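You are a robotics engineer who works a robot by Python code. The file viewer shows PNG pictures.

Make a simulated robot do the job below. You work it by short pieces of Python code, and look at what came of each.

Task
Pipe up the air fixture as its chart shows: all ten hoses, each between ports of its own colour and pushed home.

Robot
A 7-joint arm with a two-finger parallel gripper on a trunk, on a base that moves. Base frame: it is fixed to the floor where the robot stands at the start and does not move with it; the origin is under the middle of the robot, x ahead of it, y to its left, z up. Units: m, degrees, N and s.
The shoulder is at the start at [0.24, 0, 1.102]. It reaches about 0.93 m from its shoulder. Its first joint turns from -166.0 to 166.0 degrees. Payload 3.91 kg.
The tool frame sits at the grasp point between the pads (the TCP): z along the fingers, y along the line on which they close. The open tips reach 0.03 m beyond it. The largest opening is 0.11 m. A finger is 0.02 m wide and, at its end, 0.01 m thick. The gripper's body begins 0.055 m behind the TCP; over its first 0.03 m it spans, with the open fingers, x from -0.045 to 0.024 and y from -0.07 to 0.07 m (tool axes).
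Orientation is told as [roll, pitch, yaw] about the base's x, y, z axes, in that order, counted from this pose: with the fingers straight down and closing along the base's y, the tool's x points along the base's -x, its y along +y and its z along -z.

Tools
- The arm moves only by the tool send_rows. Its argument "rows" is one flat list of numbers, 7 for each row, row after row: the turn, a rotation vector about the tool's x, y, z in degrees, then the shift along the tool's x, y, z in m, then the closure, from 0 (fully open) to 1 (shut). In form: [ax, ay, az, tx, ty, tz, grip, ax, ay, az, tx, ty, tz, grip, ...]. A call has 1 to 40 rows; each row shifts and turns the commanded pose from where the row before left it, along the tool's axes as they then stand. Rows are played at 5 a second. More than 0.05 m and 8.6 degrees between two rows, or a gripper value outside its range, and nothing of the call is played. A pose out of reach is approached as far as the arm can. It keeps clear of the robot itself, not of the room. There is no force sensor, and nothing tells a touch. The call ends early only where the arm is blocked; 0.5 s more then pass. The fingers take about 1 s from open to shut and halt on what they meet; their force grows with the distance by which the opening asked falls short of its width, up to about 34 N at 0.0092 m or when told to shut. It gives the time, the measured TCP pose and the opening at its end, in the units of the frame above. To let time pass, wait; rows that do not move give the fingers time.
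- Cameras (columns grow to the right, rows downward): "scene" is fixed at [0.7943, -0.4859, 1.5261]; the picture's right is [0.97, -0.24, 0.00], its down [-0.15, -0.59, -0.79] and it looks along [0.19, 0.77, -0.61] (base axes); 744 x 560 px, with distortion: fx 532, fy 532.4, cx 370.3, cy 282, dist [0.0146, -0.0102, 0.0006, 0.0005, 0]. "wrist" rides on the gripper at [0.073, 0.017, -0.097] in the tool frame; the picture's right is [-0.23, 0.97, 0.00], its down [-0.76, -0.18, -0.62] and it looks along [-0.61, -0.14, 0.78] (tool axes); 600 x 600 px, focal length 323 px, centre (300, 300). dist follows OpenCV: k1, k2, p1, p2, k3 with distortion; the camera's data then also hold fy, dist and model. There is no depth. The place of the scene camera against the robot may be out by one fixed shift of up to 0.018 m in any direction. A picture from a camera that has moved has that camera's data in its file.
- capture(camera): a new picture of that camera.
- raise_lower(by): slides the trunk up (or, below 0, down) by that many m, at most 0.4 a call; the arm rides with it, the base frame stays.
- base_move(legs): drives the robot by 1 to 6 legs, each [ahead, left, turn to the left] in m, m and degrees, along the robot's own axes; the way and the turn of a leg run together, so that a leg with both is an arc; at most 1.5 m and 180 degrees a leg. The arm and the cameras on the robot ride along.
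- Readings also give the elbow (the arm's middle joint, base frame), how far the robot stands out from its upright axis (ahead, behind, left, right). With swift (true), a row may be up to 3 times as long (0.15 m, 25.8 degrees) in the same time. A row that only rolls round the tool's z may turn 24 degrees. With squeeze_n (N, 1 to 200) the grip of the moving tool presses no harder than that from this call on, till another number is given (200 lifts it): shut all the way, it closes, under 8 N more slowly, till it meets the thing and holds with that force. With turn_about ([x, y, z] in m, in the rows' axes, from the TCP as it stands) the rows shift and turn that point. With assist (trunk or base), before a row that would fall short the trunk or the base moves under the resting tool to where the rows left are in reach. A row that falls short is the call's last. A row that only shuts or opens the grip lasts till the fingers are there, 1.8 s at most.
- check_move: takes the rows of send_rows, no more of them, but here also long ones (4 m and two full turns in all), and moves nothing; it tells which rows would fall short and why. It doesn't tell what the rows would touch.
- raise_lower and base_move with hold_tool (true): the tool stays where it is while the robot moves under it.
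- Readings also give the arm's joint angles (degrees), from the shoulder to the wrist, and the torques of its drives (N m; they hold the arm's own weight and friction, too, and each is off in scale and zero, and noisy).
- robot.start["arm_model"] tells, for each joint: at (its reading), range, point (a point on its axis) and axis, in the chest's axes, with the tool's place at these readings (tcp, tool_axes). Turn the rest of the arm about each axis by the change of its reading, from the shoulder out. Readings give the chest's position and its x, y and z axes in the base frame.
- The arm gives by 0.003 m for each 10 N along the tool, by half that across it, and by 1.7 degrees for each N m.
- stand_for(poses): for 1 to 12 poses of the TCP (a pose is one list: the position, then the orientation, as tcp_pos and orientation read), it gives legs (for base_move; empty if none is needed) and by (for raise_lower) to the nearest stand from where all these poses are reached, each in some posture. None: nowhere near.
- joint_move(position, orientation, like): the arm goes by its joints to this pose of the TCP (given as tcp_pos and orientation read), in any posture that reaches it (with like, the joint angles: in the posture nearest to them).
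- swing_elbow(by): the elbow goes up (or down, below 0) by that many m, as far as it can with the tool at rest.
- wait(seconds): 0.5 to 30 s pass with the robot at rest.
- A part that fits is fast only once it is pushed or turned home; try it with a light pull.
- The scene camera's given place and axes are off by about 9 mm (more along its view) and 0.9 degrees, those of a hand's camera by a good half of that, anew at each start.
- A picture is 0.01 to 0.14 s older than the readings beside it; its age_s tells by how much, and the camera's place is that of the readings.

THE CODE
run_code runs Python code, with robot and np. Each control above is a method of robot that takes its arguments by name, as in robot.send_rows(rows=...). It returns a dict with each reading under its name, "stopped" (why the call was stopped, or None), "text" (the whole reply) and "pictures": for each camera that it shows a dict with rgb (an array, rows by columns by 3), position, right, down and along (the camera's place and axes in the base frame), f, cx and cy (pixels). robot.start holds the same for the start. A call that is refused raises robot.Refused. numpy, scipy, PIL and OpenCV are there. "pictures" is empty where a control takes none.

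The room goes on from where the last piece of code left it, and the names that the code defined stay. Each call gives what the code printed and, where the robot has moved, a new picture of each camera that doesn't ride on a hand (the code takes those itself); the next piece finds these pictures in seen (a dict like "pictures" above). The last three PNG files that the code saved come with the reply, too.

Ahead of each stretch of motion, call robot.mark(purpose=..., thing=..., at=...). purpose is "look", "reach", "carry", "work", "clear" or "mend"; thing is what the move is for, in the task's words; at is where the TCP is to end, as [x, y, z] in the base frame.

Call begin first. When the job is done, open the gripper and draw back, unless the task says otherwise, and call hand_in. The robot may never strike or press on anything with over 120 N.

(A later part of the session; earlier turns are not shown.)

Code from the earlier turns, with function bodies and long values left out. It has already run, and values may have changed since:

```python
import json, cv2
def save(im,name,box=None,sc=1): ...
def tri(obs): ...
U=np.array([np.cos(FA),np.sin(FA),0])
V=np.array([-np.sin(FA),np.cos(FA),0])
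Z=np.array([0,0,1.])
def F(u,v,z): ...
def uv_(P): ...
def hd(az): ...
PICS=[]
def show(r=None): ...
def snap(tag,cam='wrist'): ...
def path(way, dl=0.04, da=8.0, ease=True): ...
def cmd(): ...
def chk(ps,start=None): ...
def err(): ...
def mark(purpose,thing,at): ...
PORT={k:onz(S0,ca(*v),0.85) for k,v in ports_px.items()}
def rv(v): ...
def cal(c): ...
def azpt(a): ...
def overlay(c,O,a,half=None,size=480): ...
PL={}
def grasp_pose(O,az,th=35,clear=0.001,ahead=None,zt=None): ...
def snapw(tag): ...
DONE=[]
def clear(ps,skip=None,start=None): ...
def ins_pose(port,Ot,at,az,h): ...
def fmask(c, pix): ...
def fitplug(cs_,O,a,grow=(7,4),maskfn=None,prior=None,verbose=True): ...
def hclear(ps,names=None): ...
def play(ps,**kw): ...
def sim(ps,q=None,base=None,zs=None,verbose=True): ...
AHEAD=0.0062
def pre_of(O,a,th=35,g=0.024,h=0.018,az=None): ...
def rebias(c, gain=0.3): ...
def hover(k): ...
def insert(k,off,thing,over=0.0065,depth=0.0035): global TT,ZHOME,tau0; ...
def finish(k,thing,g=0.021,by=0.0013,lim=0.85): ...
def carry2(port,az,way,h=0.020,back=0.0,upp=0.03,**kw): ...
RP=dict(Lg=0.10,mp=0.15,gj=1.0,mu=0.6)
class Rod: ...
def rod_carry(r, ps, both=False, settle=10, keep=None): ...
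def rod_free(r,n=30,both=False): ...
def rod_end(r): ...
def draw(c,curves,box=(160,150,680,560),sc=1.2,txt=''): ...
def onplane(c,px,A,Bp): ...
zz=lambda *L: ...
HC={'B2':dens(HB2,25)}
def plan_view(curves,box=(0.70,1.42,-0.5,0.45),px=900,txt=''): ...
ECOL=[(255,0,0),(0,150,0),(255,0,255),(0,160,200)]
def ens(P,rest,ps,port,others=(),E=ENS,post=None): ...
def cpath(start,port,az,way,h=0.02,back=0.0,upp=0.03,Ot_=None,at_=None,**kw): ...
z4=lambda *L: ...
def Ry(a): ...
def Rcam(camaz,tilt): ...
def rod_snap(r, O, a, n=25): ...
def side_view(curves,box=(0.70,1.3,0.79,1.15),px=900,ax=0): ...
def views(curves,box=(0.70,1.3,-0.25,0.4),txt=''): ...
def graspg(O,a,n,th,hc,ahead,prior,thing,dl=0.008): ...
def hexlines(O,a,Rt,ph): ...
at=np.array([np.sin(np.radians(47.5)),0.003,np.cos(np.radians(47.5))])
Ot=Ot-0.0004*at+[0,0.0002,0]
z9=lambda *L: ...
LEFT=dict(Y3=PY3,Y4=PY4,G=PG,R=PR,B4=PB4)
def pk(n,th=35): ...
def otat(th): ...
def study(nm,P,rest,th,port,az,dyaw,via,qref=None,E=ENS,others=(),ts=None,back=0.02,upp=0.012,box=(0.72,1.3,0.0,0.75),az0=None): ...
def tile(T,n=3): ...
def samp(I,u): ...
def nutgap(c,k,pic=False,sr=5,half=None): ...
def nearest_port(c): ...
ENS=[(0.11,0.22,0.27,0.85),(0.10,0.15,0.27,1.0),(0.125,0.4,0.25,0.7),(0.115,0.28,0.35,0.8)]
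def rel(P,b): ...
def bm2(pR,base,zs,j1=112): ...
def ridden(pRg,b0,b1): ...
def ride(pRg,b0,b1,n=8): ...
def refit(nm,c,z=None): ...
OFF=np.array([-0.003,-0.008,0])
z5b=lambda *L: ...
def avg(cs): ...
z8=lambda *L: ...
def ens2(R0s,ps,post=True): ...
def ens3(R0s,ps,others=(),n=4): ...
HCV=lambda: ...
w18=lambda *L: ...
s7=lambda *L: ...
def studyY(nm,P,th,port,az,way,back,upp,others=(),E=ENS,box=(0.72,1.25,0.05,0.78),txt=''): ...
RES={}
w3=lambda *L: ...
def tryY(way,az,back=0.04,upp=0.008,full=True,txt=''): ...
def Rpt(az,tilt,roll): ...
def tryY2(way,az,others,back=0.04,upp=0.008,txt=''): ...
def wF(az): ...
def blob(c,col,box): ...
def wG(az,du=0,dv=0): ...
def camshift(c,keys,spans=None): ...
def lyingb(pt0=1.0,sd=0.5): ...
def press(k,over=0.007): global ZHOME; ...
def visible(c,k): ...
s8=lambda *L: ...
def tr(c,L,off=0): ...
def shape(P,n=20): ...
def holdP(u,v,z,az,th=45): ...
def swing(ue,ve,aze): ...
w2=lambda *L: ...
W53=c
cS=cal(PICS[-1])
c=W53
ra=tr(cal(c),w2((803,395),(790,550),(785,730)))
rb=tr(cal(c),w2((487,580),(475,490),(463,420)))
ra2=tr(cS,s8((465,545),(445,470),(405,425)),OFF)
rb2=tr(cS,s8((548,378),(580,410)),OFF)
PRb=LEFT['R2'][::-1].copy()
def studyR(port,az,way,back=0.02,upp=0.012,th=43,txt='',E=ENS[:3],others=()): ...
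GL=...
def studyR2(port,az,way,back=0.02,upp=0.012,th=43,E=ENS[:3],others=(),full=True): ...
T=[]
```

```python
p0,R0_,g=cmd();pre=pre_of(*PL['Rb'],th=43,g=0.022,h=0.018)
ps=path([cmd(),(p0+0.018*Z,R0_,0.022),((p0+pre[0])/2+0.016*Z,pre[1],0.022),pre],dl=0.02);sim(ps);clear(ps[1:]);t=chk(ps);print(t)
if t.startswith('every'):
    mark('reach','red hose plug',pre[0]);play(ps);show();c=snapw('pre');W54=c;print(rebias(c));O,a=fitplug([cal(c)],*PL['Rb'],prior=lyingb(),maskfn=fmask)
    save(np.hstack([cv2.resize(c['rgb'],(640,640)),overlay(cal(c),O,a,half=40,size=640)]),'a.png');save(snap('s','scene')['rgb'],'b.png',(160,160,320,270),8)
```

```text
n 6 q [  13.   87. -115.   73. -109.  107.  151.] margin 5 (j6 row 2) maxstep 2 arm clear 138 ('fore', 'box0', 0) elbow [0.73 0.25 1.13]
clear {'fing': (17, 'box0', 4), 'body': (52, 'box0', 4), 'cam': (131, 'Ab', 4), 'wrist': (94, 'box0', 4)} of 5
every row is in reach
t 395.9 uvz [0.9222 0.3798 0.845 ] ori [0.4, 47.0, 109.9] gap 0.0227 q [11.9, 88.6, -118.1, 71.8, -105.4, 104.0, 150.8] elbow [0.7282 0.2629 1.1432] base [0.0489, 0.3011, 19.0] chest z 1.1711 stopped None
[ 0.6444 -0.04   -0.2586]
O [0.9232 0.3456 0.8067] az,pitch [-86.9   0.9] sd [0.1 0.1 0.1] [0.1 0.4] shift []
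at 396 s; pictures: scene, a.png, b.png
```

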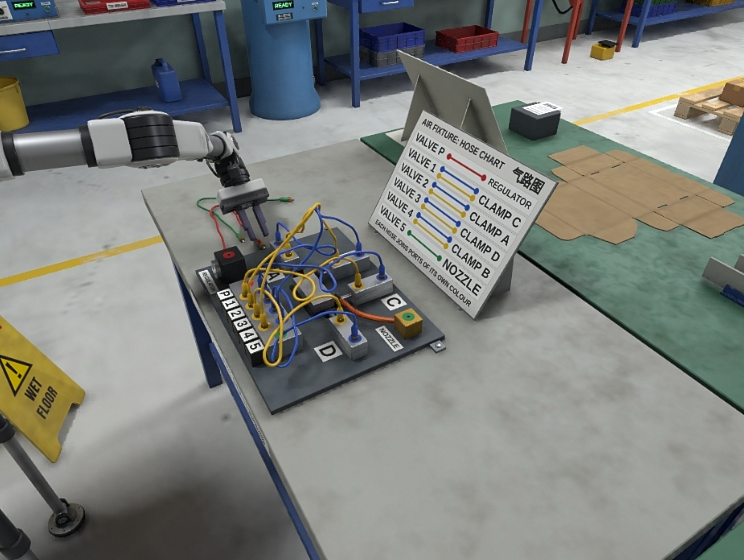

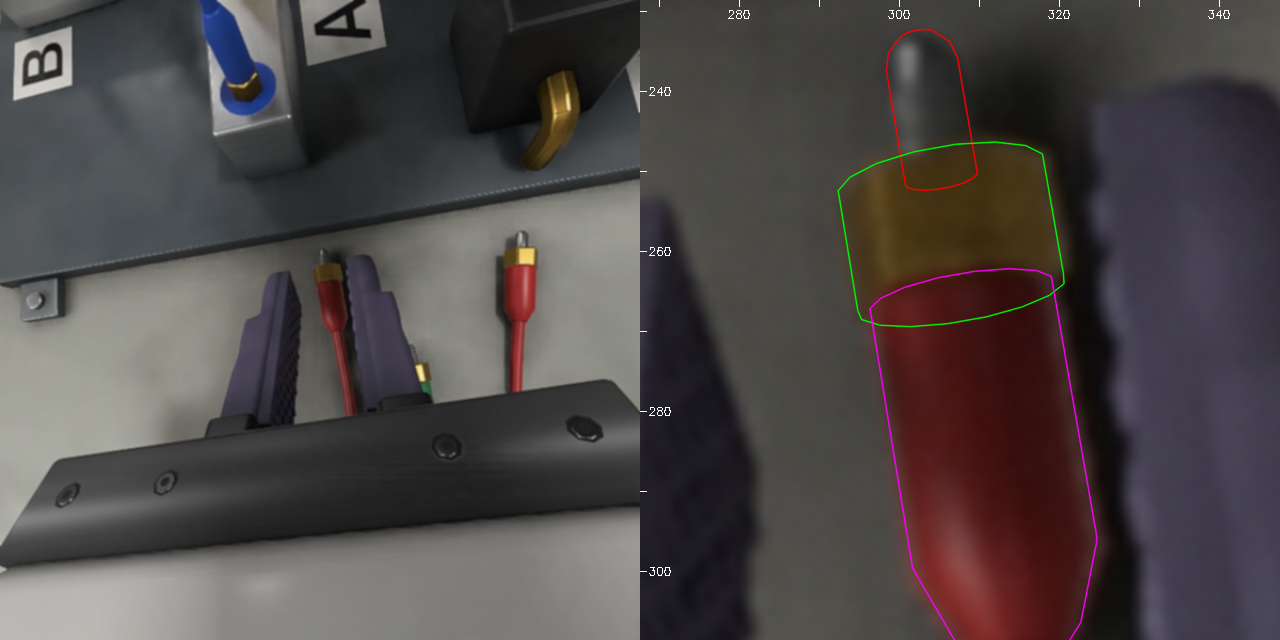

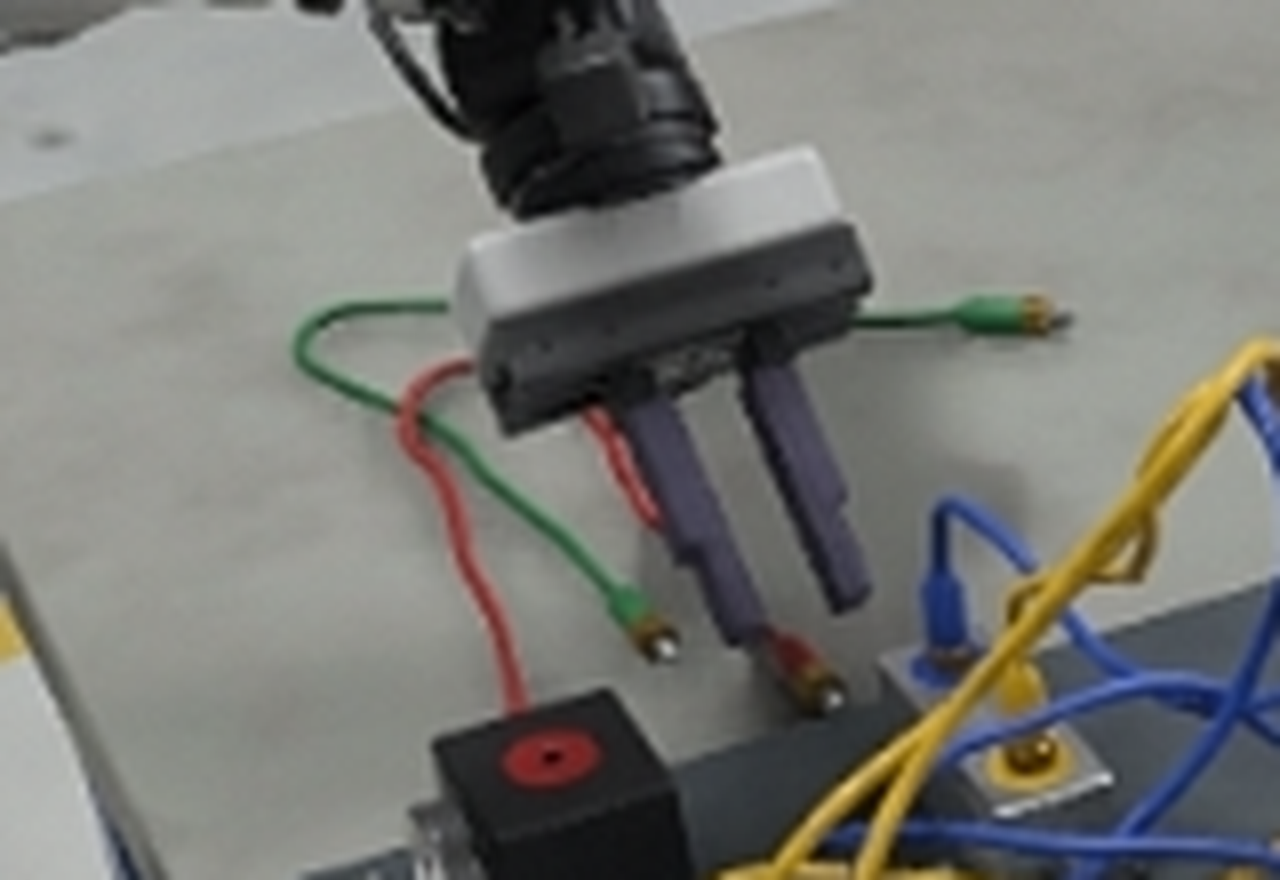

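```python
graspg(O,a,Z,43,0.0056,0.006,lyingb(),'red hose plug')
p0,R0_,_=cmd();u0,v0,_=uv_(p0)
def Rlean(camaz,tilt,lean): return rv(-np.radians(lean)*V)@Rcam(camaz,tilt)
print((Rlean(0,0,10)[:,2]@U))
wayR=[((u0,v0+0.008,0.868),Rcam(-83,-43)),((0.89,0.415,0.98),Rcam(-45,-33)),((0.84,0.425,1.09),Rcam(25,-16)),((0.81,0.43,1.19),Rlean(98,10,10)),((0.83,0.45,1.26),Rlean(148,30,6)),((0.875,0.475,1.275),Rcam(166,38))]
ps=path([cmd()]+[(F(*p),R,0) for p,R in wayR],dl=0.045,da=8.4);sim(ps);clear(ps[2:]);print(chk(ps))
HR=[]
for e in ENS:
    RP.update(zip(('Lg','mp','mu','gj'),e));r=Rod(PRb,PRb);r.done=list(DONE);rod_free(r,3);K=[];rod_carry(r,[cmd()]+ps,settle=12,keep=K);HR.append(r);print(rod_end(r))
    if e==ENS[1]: print(np.array([k[-1] for k in K[::8]]).round(3).tolist())
RP.update(zip(('Lg','mp','mu','gj'),ENS[0]))
```

```text
clear {'fing': (0, 'box0', 0), 'body': (33, 'box0', 0), 'cam': (122, 'Ab', 0), 'wrist': (74, 'box0', 0)} of 1
t 397.7 uvz [0.9217 0.3793 0.8283] ori [0.0, 47.9, 109.6] gap 0.0126 q [10.9, 86.9, -119.2, 70.0, -106.4, 103.3, 151.2] elbow [0.7284 0.2712 1.1345] base [0.0489, 0.3011, 19.0] chest z 1.1711 stopped None
(array([ 0.3013, -0.7435,  0.5882]), array([ 0.1684, -0.043 , -0.1521]))
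O [0.9234 0.3451 0.8067] az,pitch [-87.    1.2] sd [0.1 0.1 0.1] [0.2 0.4] shift []
in hand [ 6.7  0.  40.3] [0.6858 0.0027 0.7277] theta 43.3
0.17364817766693041
n 33 q [ 32. 121. -73. 101. -95.  98. -93.] margin 1 (j2 row 29) maxstep 10 arm clear 147 ('fore', 'box0', 0) elbow [0.65 0.17 1.36]
clear {'fing': (89, 'box0', 0), 'body': (139, 'box0', 0), 'cam': (187, 'Ab', 0), 'wrist': (187, 'box0', 0)} of 31
every row is in reach
(array([0.987, 0.459, 0.906]), 82, -88)
(array([0.983, 0.438, 0.894]), 26, -89)
[[0.835, 0.351, 0.806], [0.836, 0.353, 0.806], [0.836, 0.354, 0.806], [0.837, 0.35, 0.806], [0.836, 0.338, 0.806], [0.839, 0.338, 0.805], [0.841, 0.336, 0.805], [0.846, 0.334, 0.805], [0.849, 0.333, 0.806], [0.852, 0.333, 0.808], [0.855, 0.333, 0.81], [0.853, 0.333, 0.812], [0.87, 0.343, 0.85], [0.906, 0.365, 0.882], [0.953, 0.395, 0.894], [0.98, 0.427, 0.894]]
(array([0.987, 0.481, 0.917]), 129, -88)
(array([0.987, 0.467, 0.909]), 100, -88)
at 398 s; pictures: scene, b.png
```

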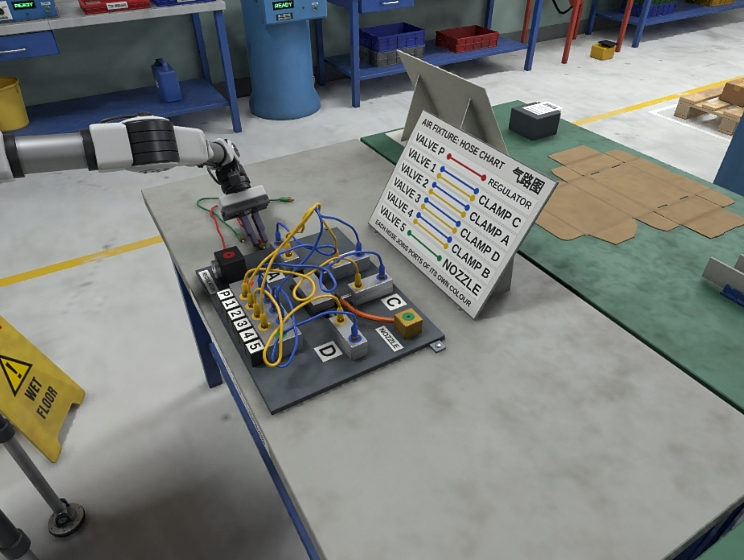

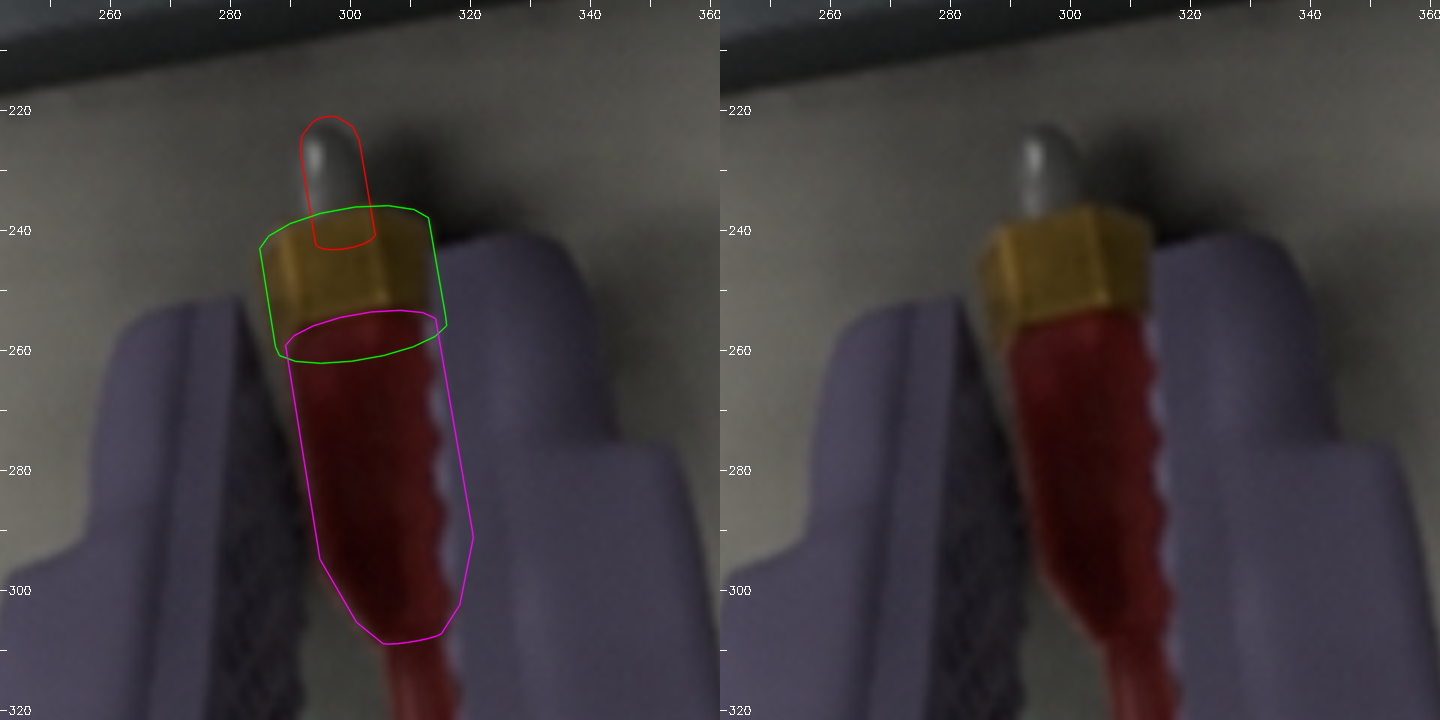

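```python
wayR=wayR[:3]+[((0.81,0.43,1.185),Rlean(98,10,10)),((0.83,0.45,1.245),Rlean(148,30,6)),((0.885,0.485,1.255),Rcam(166,38))]
ps=path([cmd()]+[(F(*p),R,0) for p,R in wayR],dl=0.045,da=8.4);t=chk(ps);print(t);st_=cmd()
if t.startswith('every'):
    mark('carry','red hose plug to valve P',ins_pose('P',Ot,at,-35,0.02)[0]);play(ps);show();print(err())
    S55=snap('hang','scene');save(S55['rgb'],'a.png',(120,0,420,300),4.5)
    HR=[]
    for e in ENS:
        RP.update(zip(('Lg','mp','mu','gj'),e));r=Rod(PRb,PRb);r.done=list(DONE);rod_free(r,3);rod_carry(r,[st_]+ps,settle=12);HR.append(r);print(rod_end(r))
    RP.update(zip(('Lg','mp','mu','gj'),ENS[0]))
```

```text
every row is in reach
t 404.7 uvz [0.8847 0.485  1.2553] ori [-0.3, -37.9, 2.3] gap 0.0126 q [29.7, 117.5, -74.4, 99.5, -98.4, 99.2, -93.3] elbow [0.6635 0.1758 1.3398] base [0.0489, 0.3011, 19.0] chest z 1.1675 stopped None
(array([-0.3189, -0.0063,  0.3   ]), array([ 0.3   ,  0.1   , -0.0003]))
(array([0.997, 0.471, 0.887]), 86, -88)
(array([0.993, 0.449, 0.874]), 26, -89)
(array([0.996, 0.494, 0.897]), 133, -88)
(array([0.997, 0.479, 0.89 ]), 103, -88)
at 405 s; pictures: scene, a.png
```

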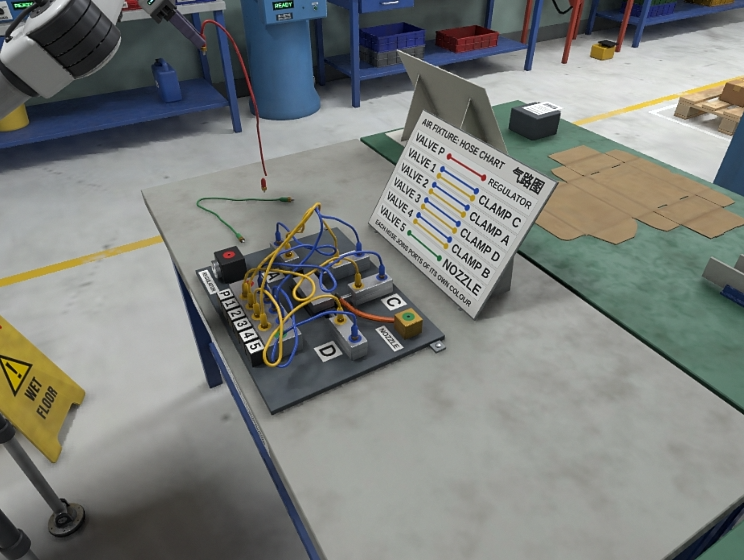

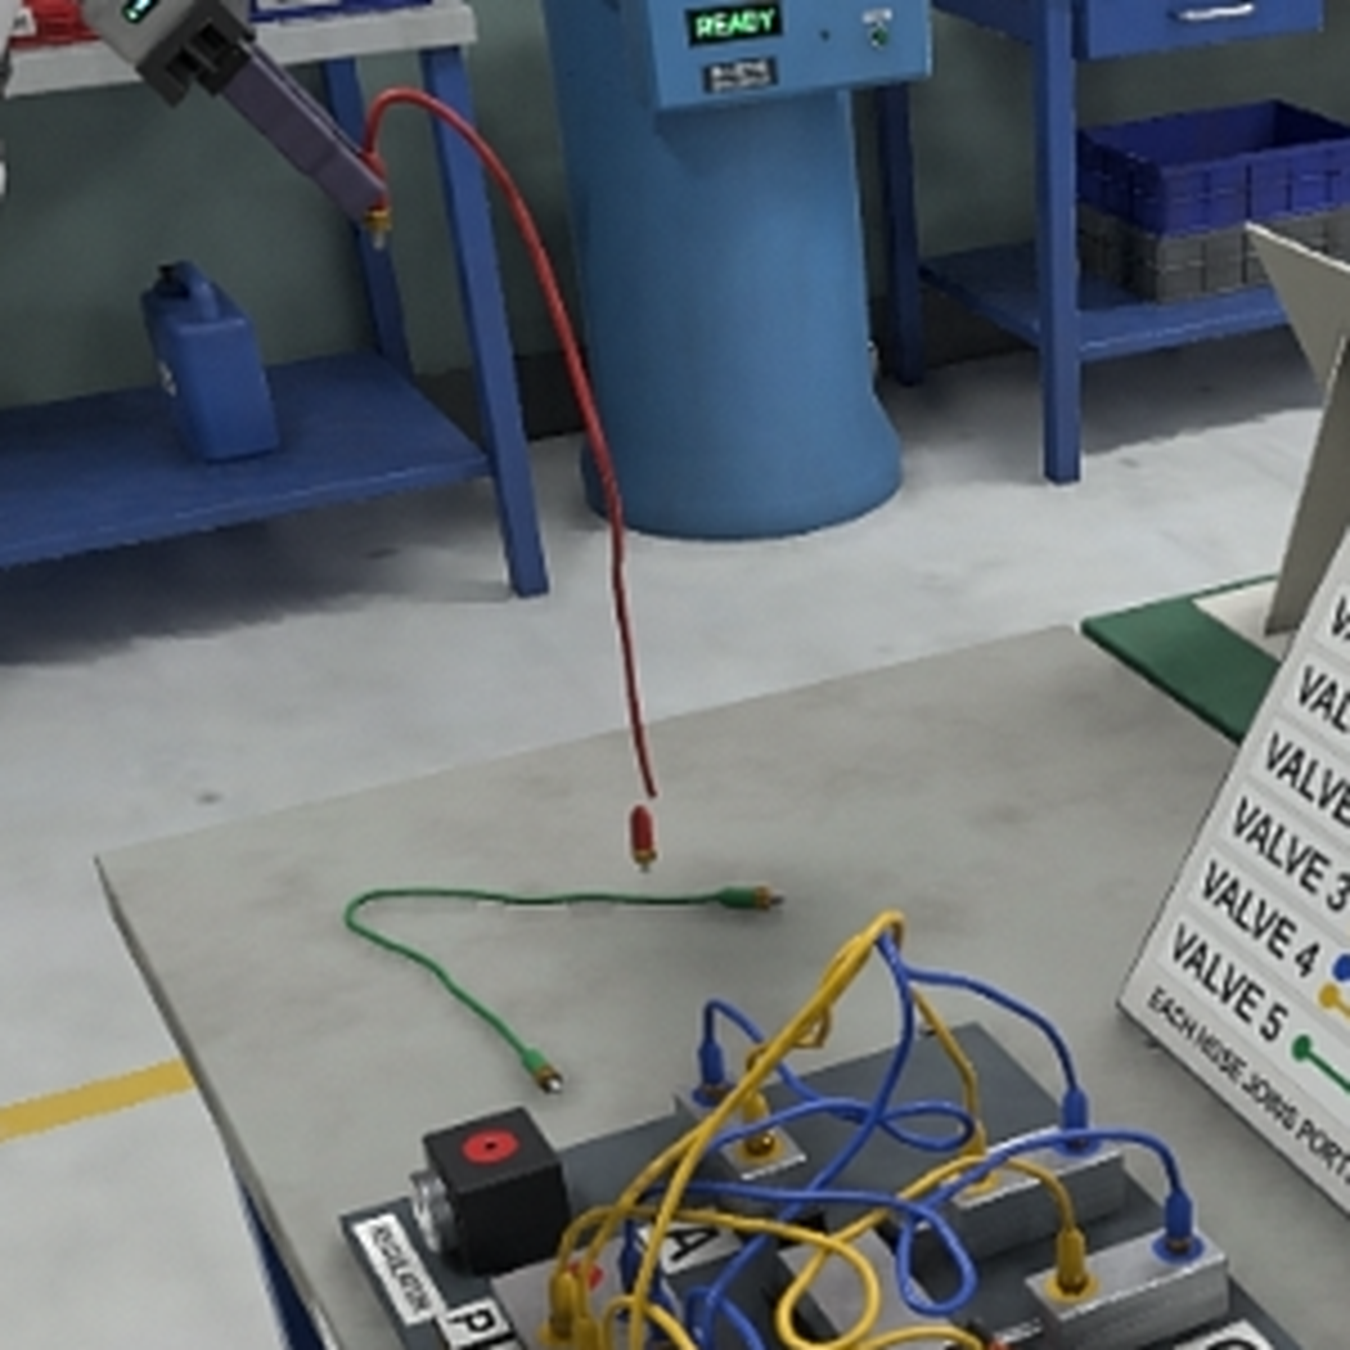

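```python
pp=[]
for i in range(7):
    s=snap('hang','scene');w=snapw('hang');a_=blob(s,'r',(235,172,290,198));b_=blob(w,'r',(200,0,380,80));P_=uv_(tri([(cal(s),np.array(a_)),(cal(w),np.array(b_))])[0]);pp.append(P_);print(a_,b_,P_.round(3))
print(np.mean(pp,0));rebias(w,0.3)
cur_=[(r.nodes(),c_) for r,c_ in zip(HR,ECOL)]
save(np.hstack([draw(s,cur_,box=(140,0,360,240),sc=3.5),draw(w,cur_,box=(0,0,600,600),sc=1.4)]),'b.png')
def ens2b(R0s,ps,others=()):
    L=[]
    for r in R0s: r=r.copy();r.others=list(others);L.append(r)
    return ens2(L,ps)
T=[]
for az,du in ((-35,0.0),(-35,0.035),(-50,0.035)):
    way=[((0.905+du,0.49,1.19),Rcam(168,39)),((0.885+du,0.43,1.11),Rcam(165,40)),((0.815+du/3,0.29,1.01),Rcam(182+az,42))]
    ps=carry2('P',az,way,back=0.02,upp=0.012,dl=0.045);sim(ps);clear(ps);hclear(ps,['B4','Y4','Y1','B3']);rs_=ens2b(HR,ps,[HC['B4'],HC['Y4']])
    T.append(plan_view(HCV()+[(GL,(120,200,120))]+[(r.nodes(),c_) for r,c_ in zip(rs_,ECOL)],box=(0.66,1.15,0.05,0.68),txt='%d %.3f'%(az,du)))
save(np.hstack(T),'a.png',None,1.15)
```

```text
(np.int64(256), np.int64(197)) (np.int64(226), np.int64(79)) [0.97  0.384 0.942]
(np.int64(255), np.int64(197)) (np.int64(232), np.int64(79)) [0.971 0.39  0.941]
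(np.int64(256), np.int64(197)) (np.int64(248), np.int64(79)) [0.979 0.402 0.937]
(np.int64(260), np.int64(196)) (np.int64(270), np.int64(79)) [0.995 0.42  0.929]
(np.int64(264), np.int64(190)) (np.int64(287), np.int64(79)) [1.008 0.436 0.931]
(np.int64(266), np.int64(184)) (np.int64(288), np.int64(79)) [1.011 0.44  0.939]
(np.int64(265), np.int64(182)) (np.int64(277), np.int64(79)) [1.004 0.431 0.946]
[0.9911 0.4148 0.9381]
n 13 q [  69.   98. -115.  134. -144.   82.  -65.] margin 7 (j2 row 0) maxstep 7 arm clear 157 ('fore', 'box3', 12) elbow [ 0.54 -0.03  1.21]
clear {'fing': (16, '1y', 12), 'body': (59, 'box3', 12), 'cam': (60, 'box3', 12), 'wrist': (106, 'box3', 12)} of 13
hose clear {'B3': (29, 'fing', 12, [0.85, 0.13, 0.89]), 'Y1': (21, 'fing', 12, [0.81, 0.13, 0.89]), 'B4': (56, 'fing', 12, [0.85, 0.1, 0.89]), 'Y4': (53, 'fing', 12, [0.81, 0.1, 0.89])}
    (array([0.939, 0.448, 0.805]), 92, -2) top 0.91
    (array([0.963, 0.469, 0.805]), 77, 0) top 0.91
    (array([0.942, 0.448, 0.805]), 89, -11) top 0.93
    (array([0.95 , 0.458, 0.805]), 83, -1) top 0.92
n 14 q [  70.   98. -115.  134. -144.   82.  -65.] margin 7 (j2 row 0) maxstep 6 arm clear 157 ('fore', 'box3', 13) elbow [ 0.54 -0.03  1.2 ]
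clear {'fing': (16, '1y', 13), 'body': (59, 'box3', 13), 'cam': (60, 'box3', 13), 'wrist': (106, 'box3', 13)} of 14
hose clear {'B3': (29, 'fing', 13, [0.85, 0.13, 0.89]), 'Y1': (21, 'fing', 13, [0.81, 0.13, 0.89]), 'B4': (56, 'fing', 13, [0.85, 0.1, 0.89]), 'Y4': (53, 'fing', 13, [0.81, 0.1, 0.89])}
    (array([0.946, 0.428, 0.805]), 90, -7) top 0.93
    (array([0.967, 0.438, 0.805]), 82, -1) top 0.91
    (array([0.953, 0.436, 0.805]), 88, -12) top 0.93
    (array([0.965, 0.448, 0.805]), 83, -2) top 0.92
n 14 q [  62.   98. -114.  129. -135.   92.  -52.] margin 7 (j2 row 0) maxstep 8 arm clear 147 ('fore', 'box3', 13) elbow [ 0.58 -0.    1.2 ]
clear {'fing': (16, '1y', 13), 'body': (59, 'box3', 13), 'cam': (43, 'box3', 13), 'wrist': (97, 'box3', 13)} of 14
hose clear {'B3': (32, 'fing', 13, [0.85, 0.13, 0.89]), 'Y1': (22, 'fing', 13, [0.81, 0.13, 0.89]), 'B4': (59, 'fing', 13, [0.85, 0.1, 0.89]), 'Y4': (55, 'fing', 13, [0.81, 0.1, 0.89])}
    (array([0.947, 0.425, 0.805]), 90, -7) top 0.93
    (array([0.969, 0.438, 0.805]), 81, -1) top 0.91
    (array([0.943, 0.424, 0.805]), 91, -12) top 0.93
    (array([0.959, 0.431, 0.805]), 86, -9) top 0.93
at 408 s; pictures: b.png, a.png
```

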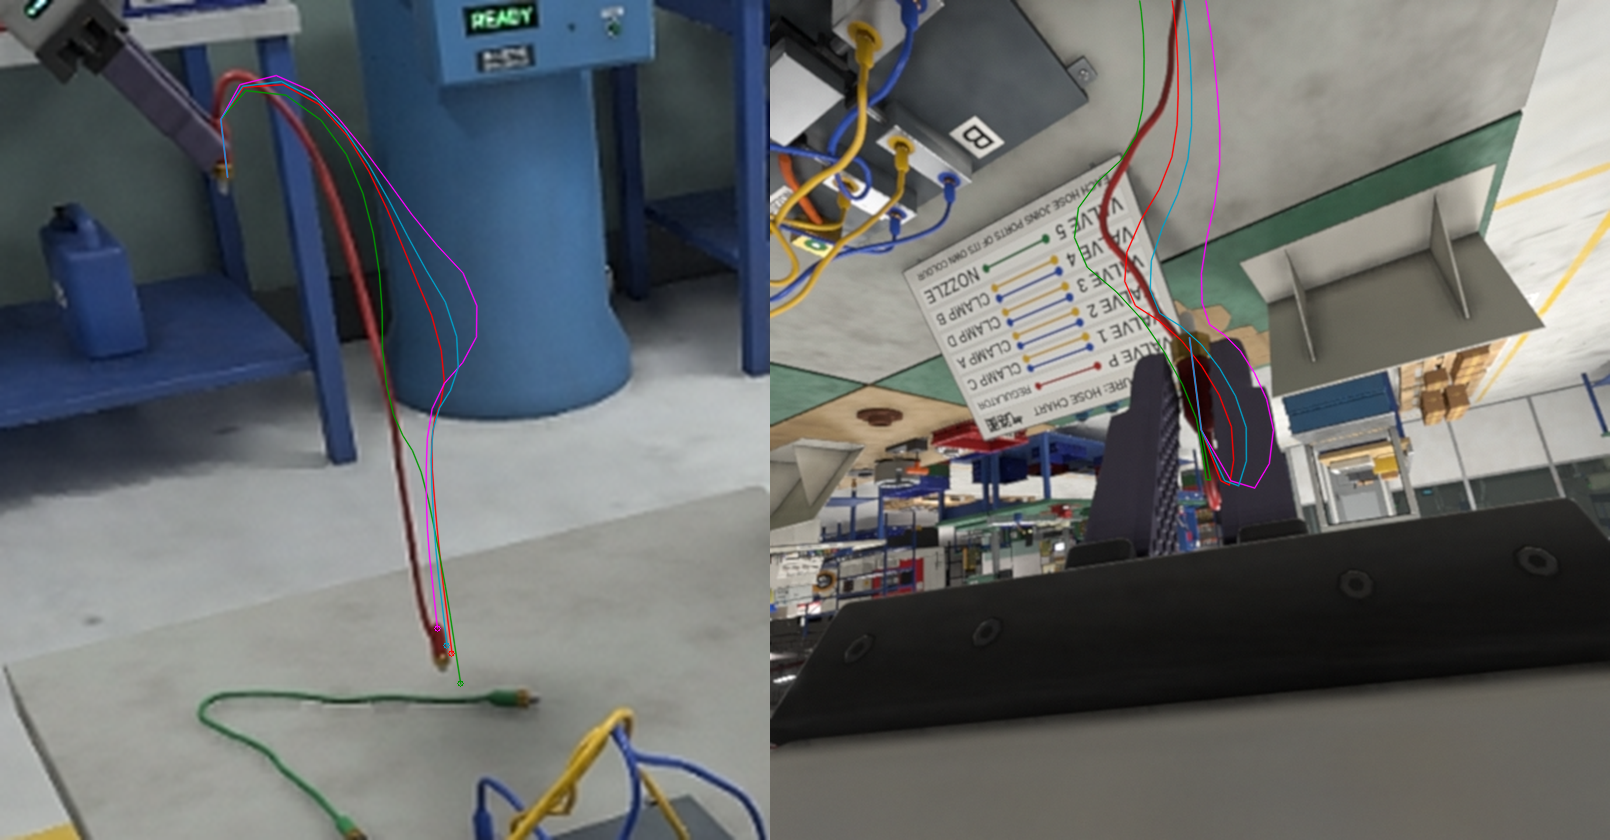

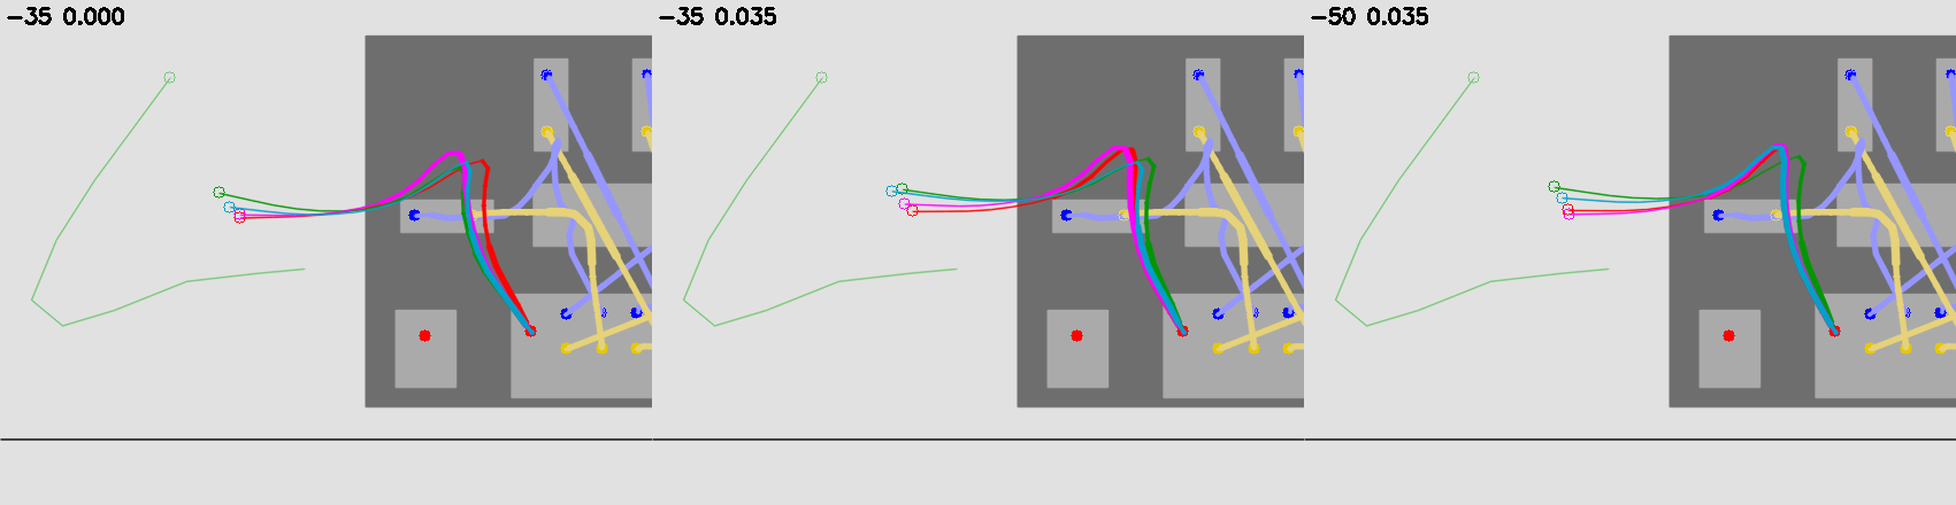

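```python
az=-35;du=0.025
way=[((0.905+du,0.495,1.19),Rcam(168,39)),((0.885+du,0.435,1.11),Rcam(165,40)),((0.815+du/3,0.29,1.01),Rcam(182+az,42))]
ps=carry2('P',az,way,back=0.02,upp=0.012,dl=0.045);t=chk(ps);print(t);rsR=ens2b(HR,ps,[HC['B4'],HC['Y4']])
if t.startswith('every'):
    play(ps);show();print(err());c,o=hover('P');W56=c;S56=PICS[-1];save(S56['rgb'],'b.png',(160,150,400,340),5.5)
    x=camshift(c,['P','1y','2y','1b'],{'2y':100,'1y':100,'1b':100})
```

```text
every row is in reach
    (array([0.95 , 0.448, 0.805]), 87, -2) top 0.91
    (array([0.962, 0.442, 0.805]), 83, -1) top 0.91
    (array([0.961, 0.453, 0.805]), 51, -18) top 0.95
    (array([0.961, 0.452, 0.805]), 83, -1) top 0.92
t 417.0 uvz [0.8101 0.1822 0.9076] ori [0.2, -43.5, -18.5] gap 0.0126 q [70.1, 97.8, -114.4, 134.0, -144.5, 81.4, -65.5] elbow [ 0.5356 -0.0322  1.2037] base [0.0489, 0.3011, 19.0] chest z 1.1673 stopped None
(array([-0.7191,  2.0789,  1.4596]), array([-0.4623, -0.1985, -0.0276]))
port P shift px [-1.5 -0.7] contrast 47 est-map [-0.6 -0.4 -0.4]
tip-port [ 0.4  1.2 11.6] tilt [0.2 0.1]
P [-1.5 -0.7] 47
1y [-1.6 -0.5] 75
2y [-1.7  0.1] 61
1b [-1.1 -0.5] 46
world shift mm [-1.18  0.25  0.08] res [ 0.1  0.1 -0.1  0.1  0.  -0.4 -0.1  0.2]
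at 417 s; pictures: scene, a.png, b.png
```

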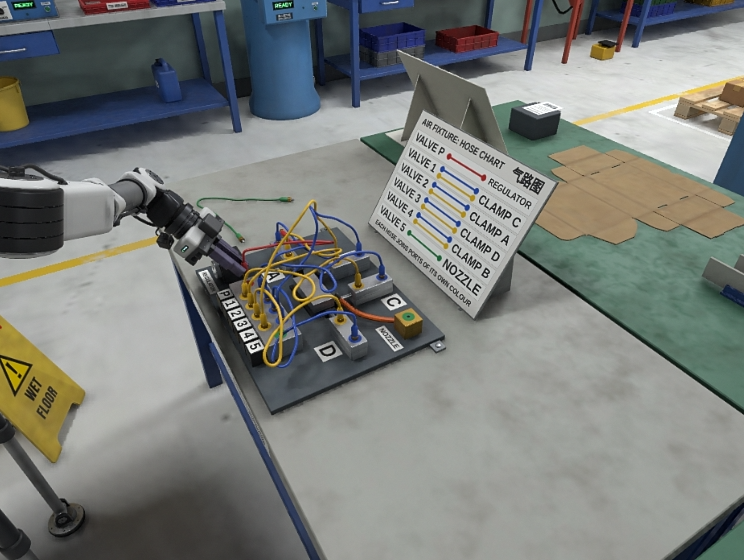

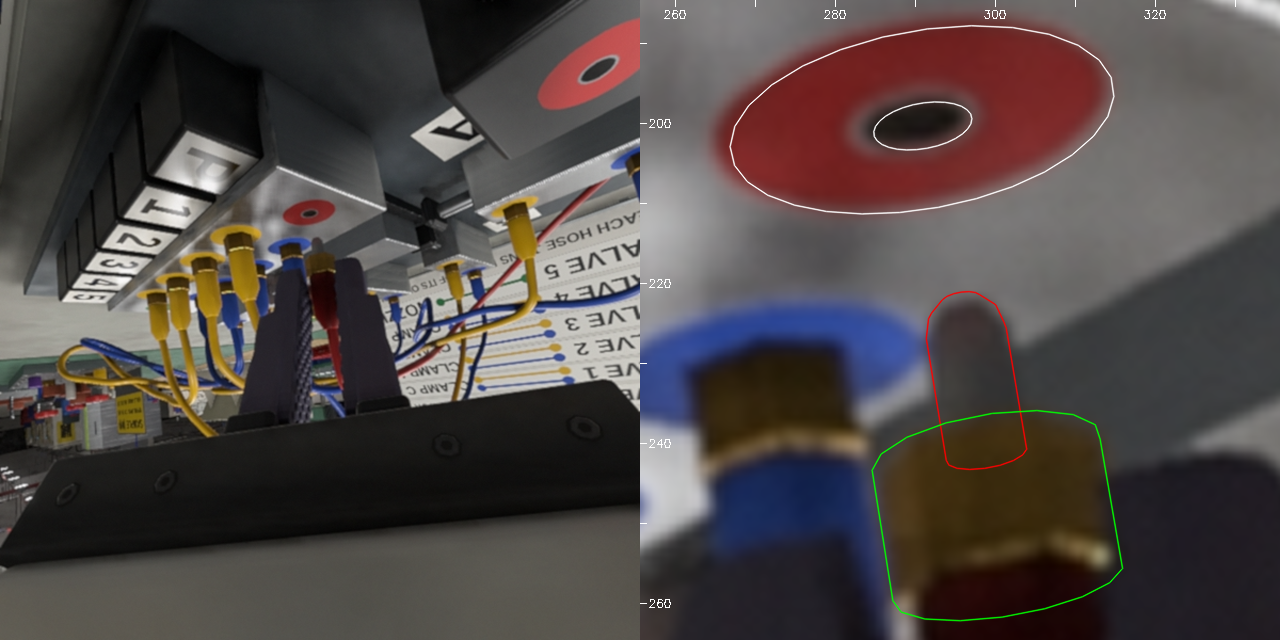

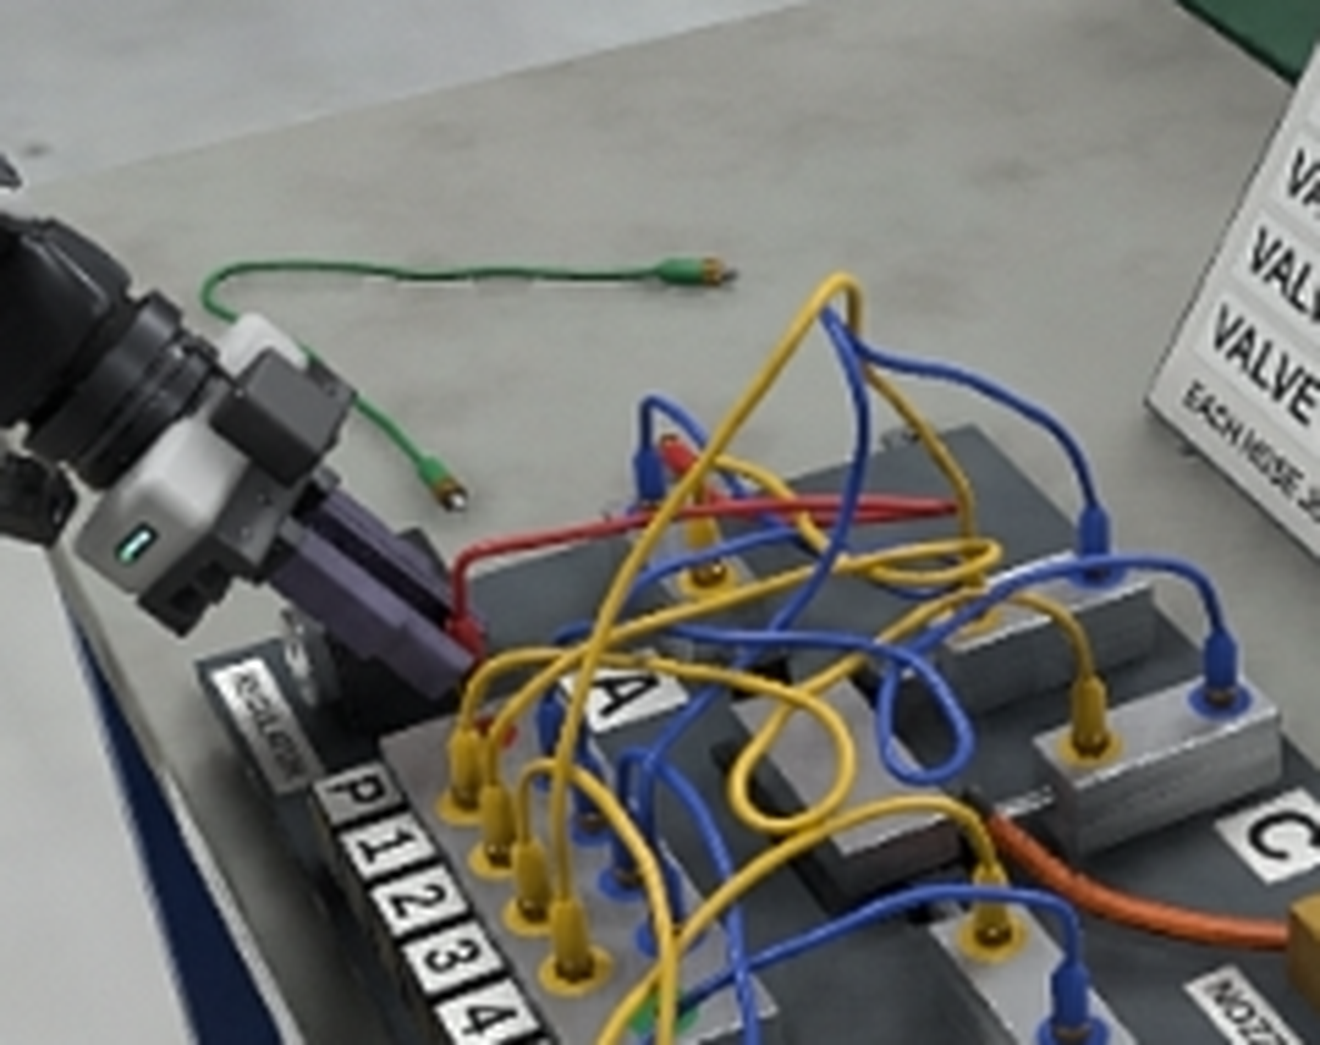

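```python
ok=insert('P',o+0.0003*U-0.0003*V+0.0002*Z,'red hose plug into valve P',over=0.007);print(ok,nutgap(PICS[-1],'P'))
c=PICS[-1];save(c['rgb'],'b.png',(100,130,600,420),3.2)
```

```text
enter err [0.5 1.3 1.8] force [-0.2 -0.7  2.6] seat 7.2 edges [-0.6, 1.1] GAP 6.95 fingers 0.0126
press err [1.5 0.8 7.4] force [-0.5 -1.7 12.3] seat -0.6 edges [-0.9, -1.3] GAP 0.5 fingers 0.0126
True (np.float64(-0.1), 18, 0.38)
at 420 s; pictures: scene, a.png, b.png
```

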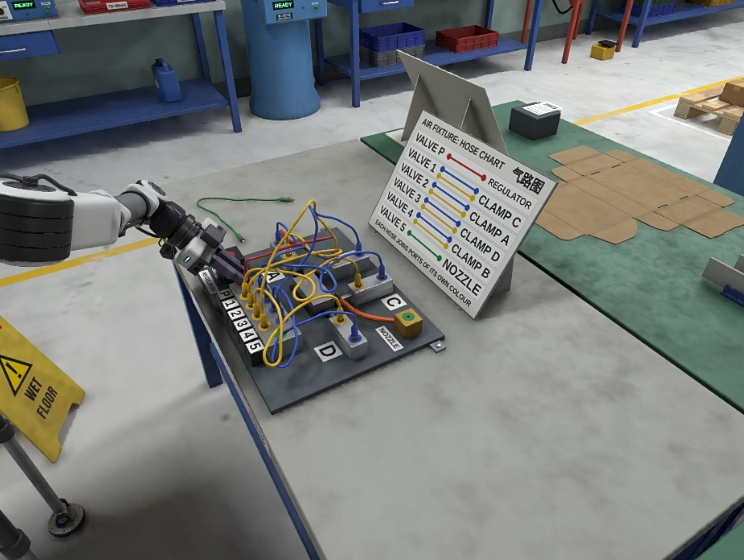

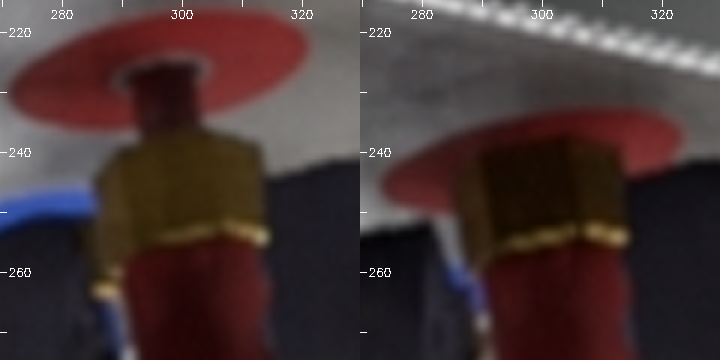

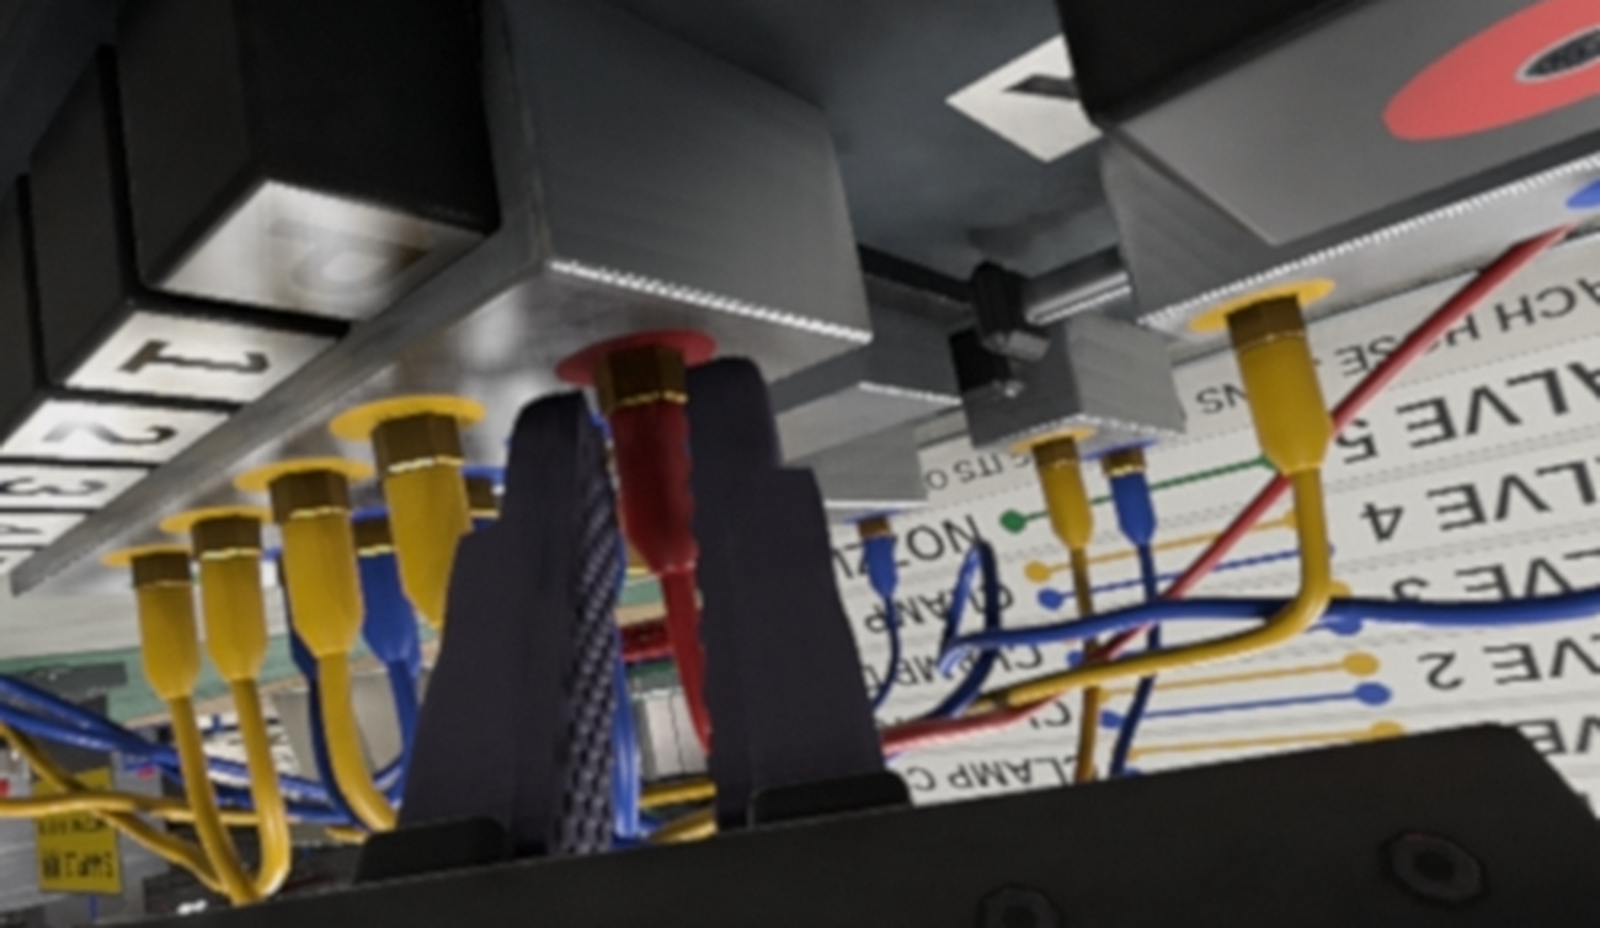

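```python
cP=PICS[-1]
ok=finish('P','red hose plug in valve P',g=0.020,by=0.002);print(ok,nutgap(PICS[-2],'P'),nutgap(PICS[-1],'P'),len(DONE));W57=PICS[-1]
for cc_ in (W56,cP,W57): print([(k,)+tuple(map(float,nutgap(cc_,k))) for k in ('1y','2y','3y','4y','Ay','By','Bb')])
save(np.vstack([np.hstack([nutgap(cc_,k,pic=True,half=30) for k in ('1y','2y','3y','4y','Ay')]) for cc_ in (W56,cP)]),'b.png')
S57=snap('s','scene');save(S57['rgb'],'c.png',(230,190,360,290),10)
```

```text
pull err [ 0.4 -0.5 -1.3] force [ 1.1 -1.3 -1.6] seat -0.6 edges [-1.2, -1.5] GAP 0.75 fingers 0.0126
open err [2.  0.5 0.8] force [ 0.1 -0.2  0.2] seat 0.7 edges [-0.0, -0.2] GAP 0.8 fingers 0.0206
True (np.float64(0.0), 19, 0.37) (np.float64(0.0), 19, 0.39) 17
[('1y', 0.85, 24.0, 0.83), ('2y', 0.3, 21.0, 0.97), ('3y', 0.5, 18.0, 1.04), ('4y', 0.6, 16.0, 1.19), ('Ay', 0.3, 18.0, 1.22), ('By', 1.0, 13.0, 1.3), ('Bb', 0.8, 11.0, 0.67)]
[('1y', 0.95, 16.0, 0.86), ('2y', 0.35, 14.0, 1.11), ('3y', 0.55, 12.0, 1.17), ('4y', 0.75, 11.0, 1.26), ('Ay', 0.5, 13.0, 1.37), ('By', 1.25, 9.0, 1.29), ('Bb', 1.3, 8.0, 0.75)]
[('1y', 0.9, 18.0, 0.97), ('2y', 0.3, 15.0, 1.09), ('3y', 0.45, 13.0, 1.22), ('4y', 0.7, 12.0, 1.28), ('Ay', 0.45, 14.0, 1.36), ('By', 1.3, 10.0, 1.26), ('Bb', 1.2, 8.0, 0.78)]
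at 422 s; pictures: scene, a.png, b.png, c.png
```

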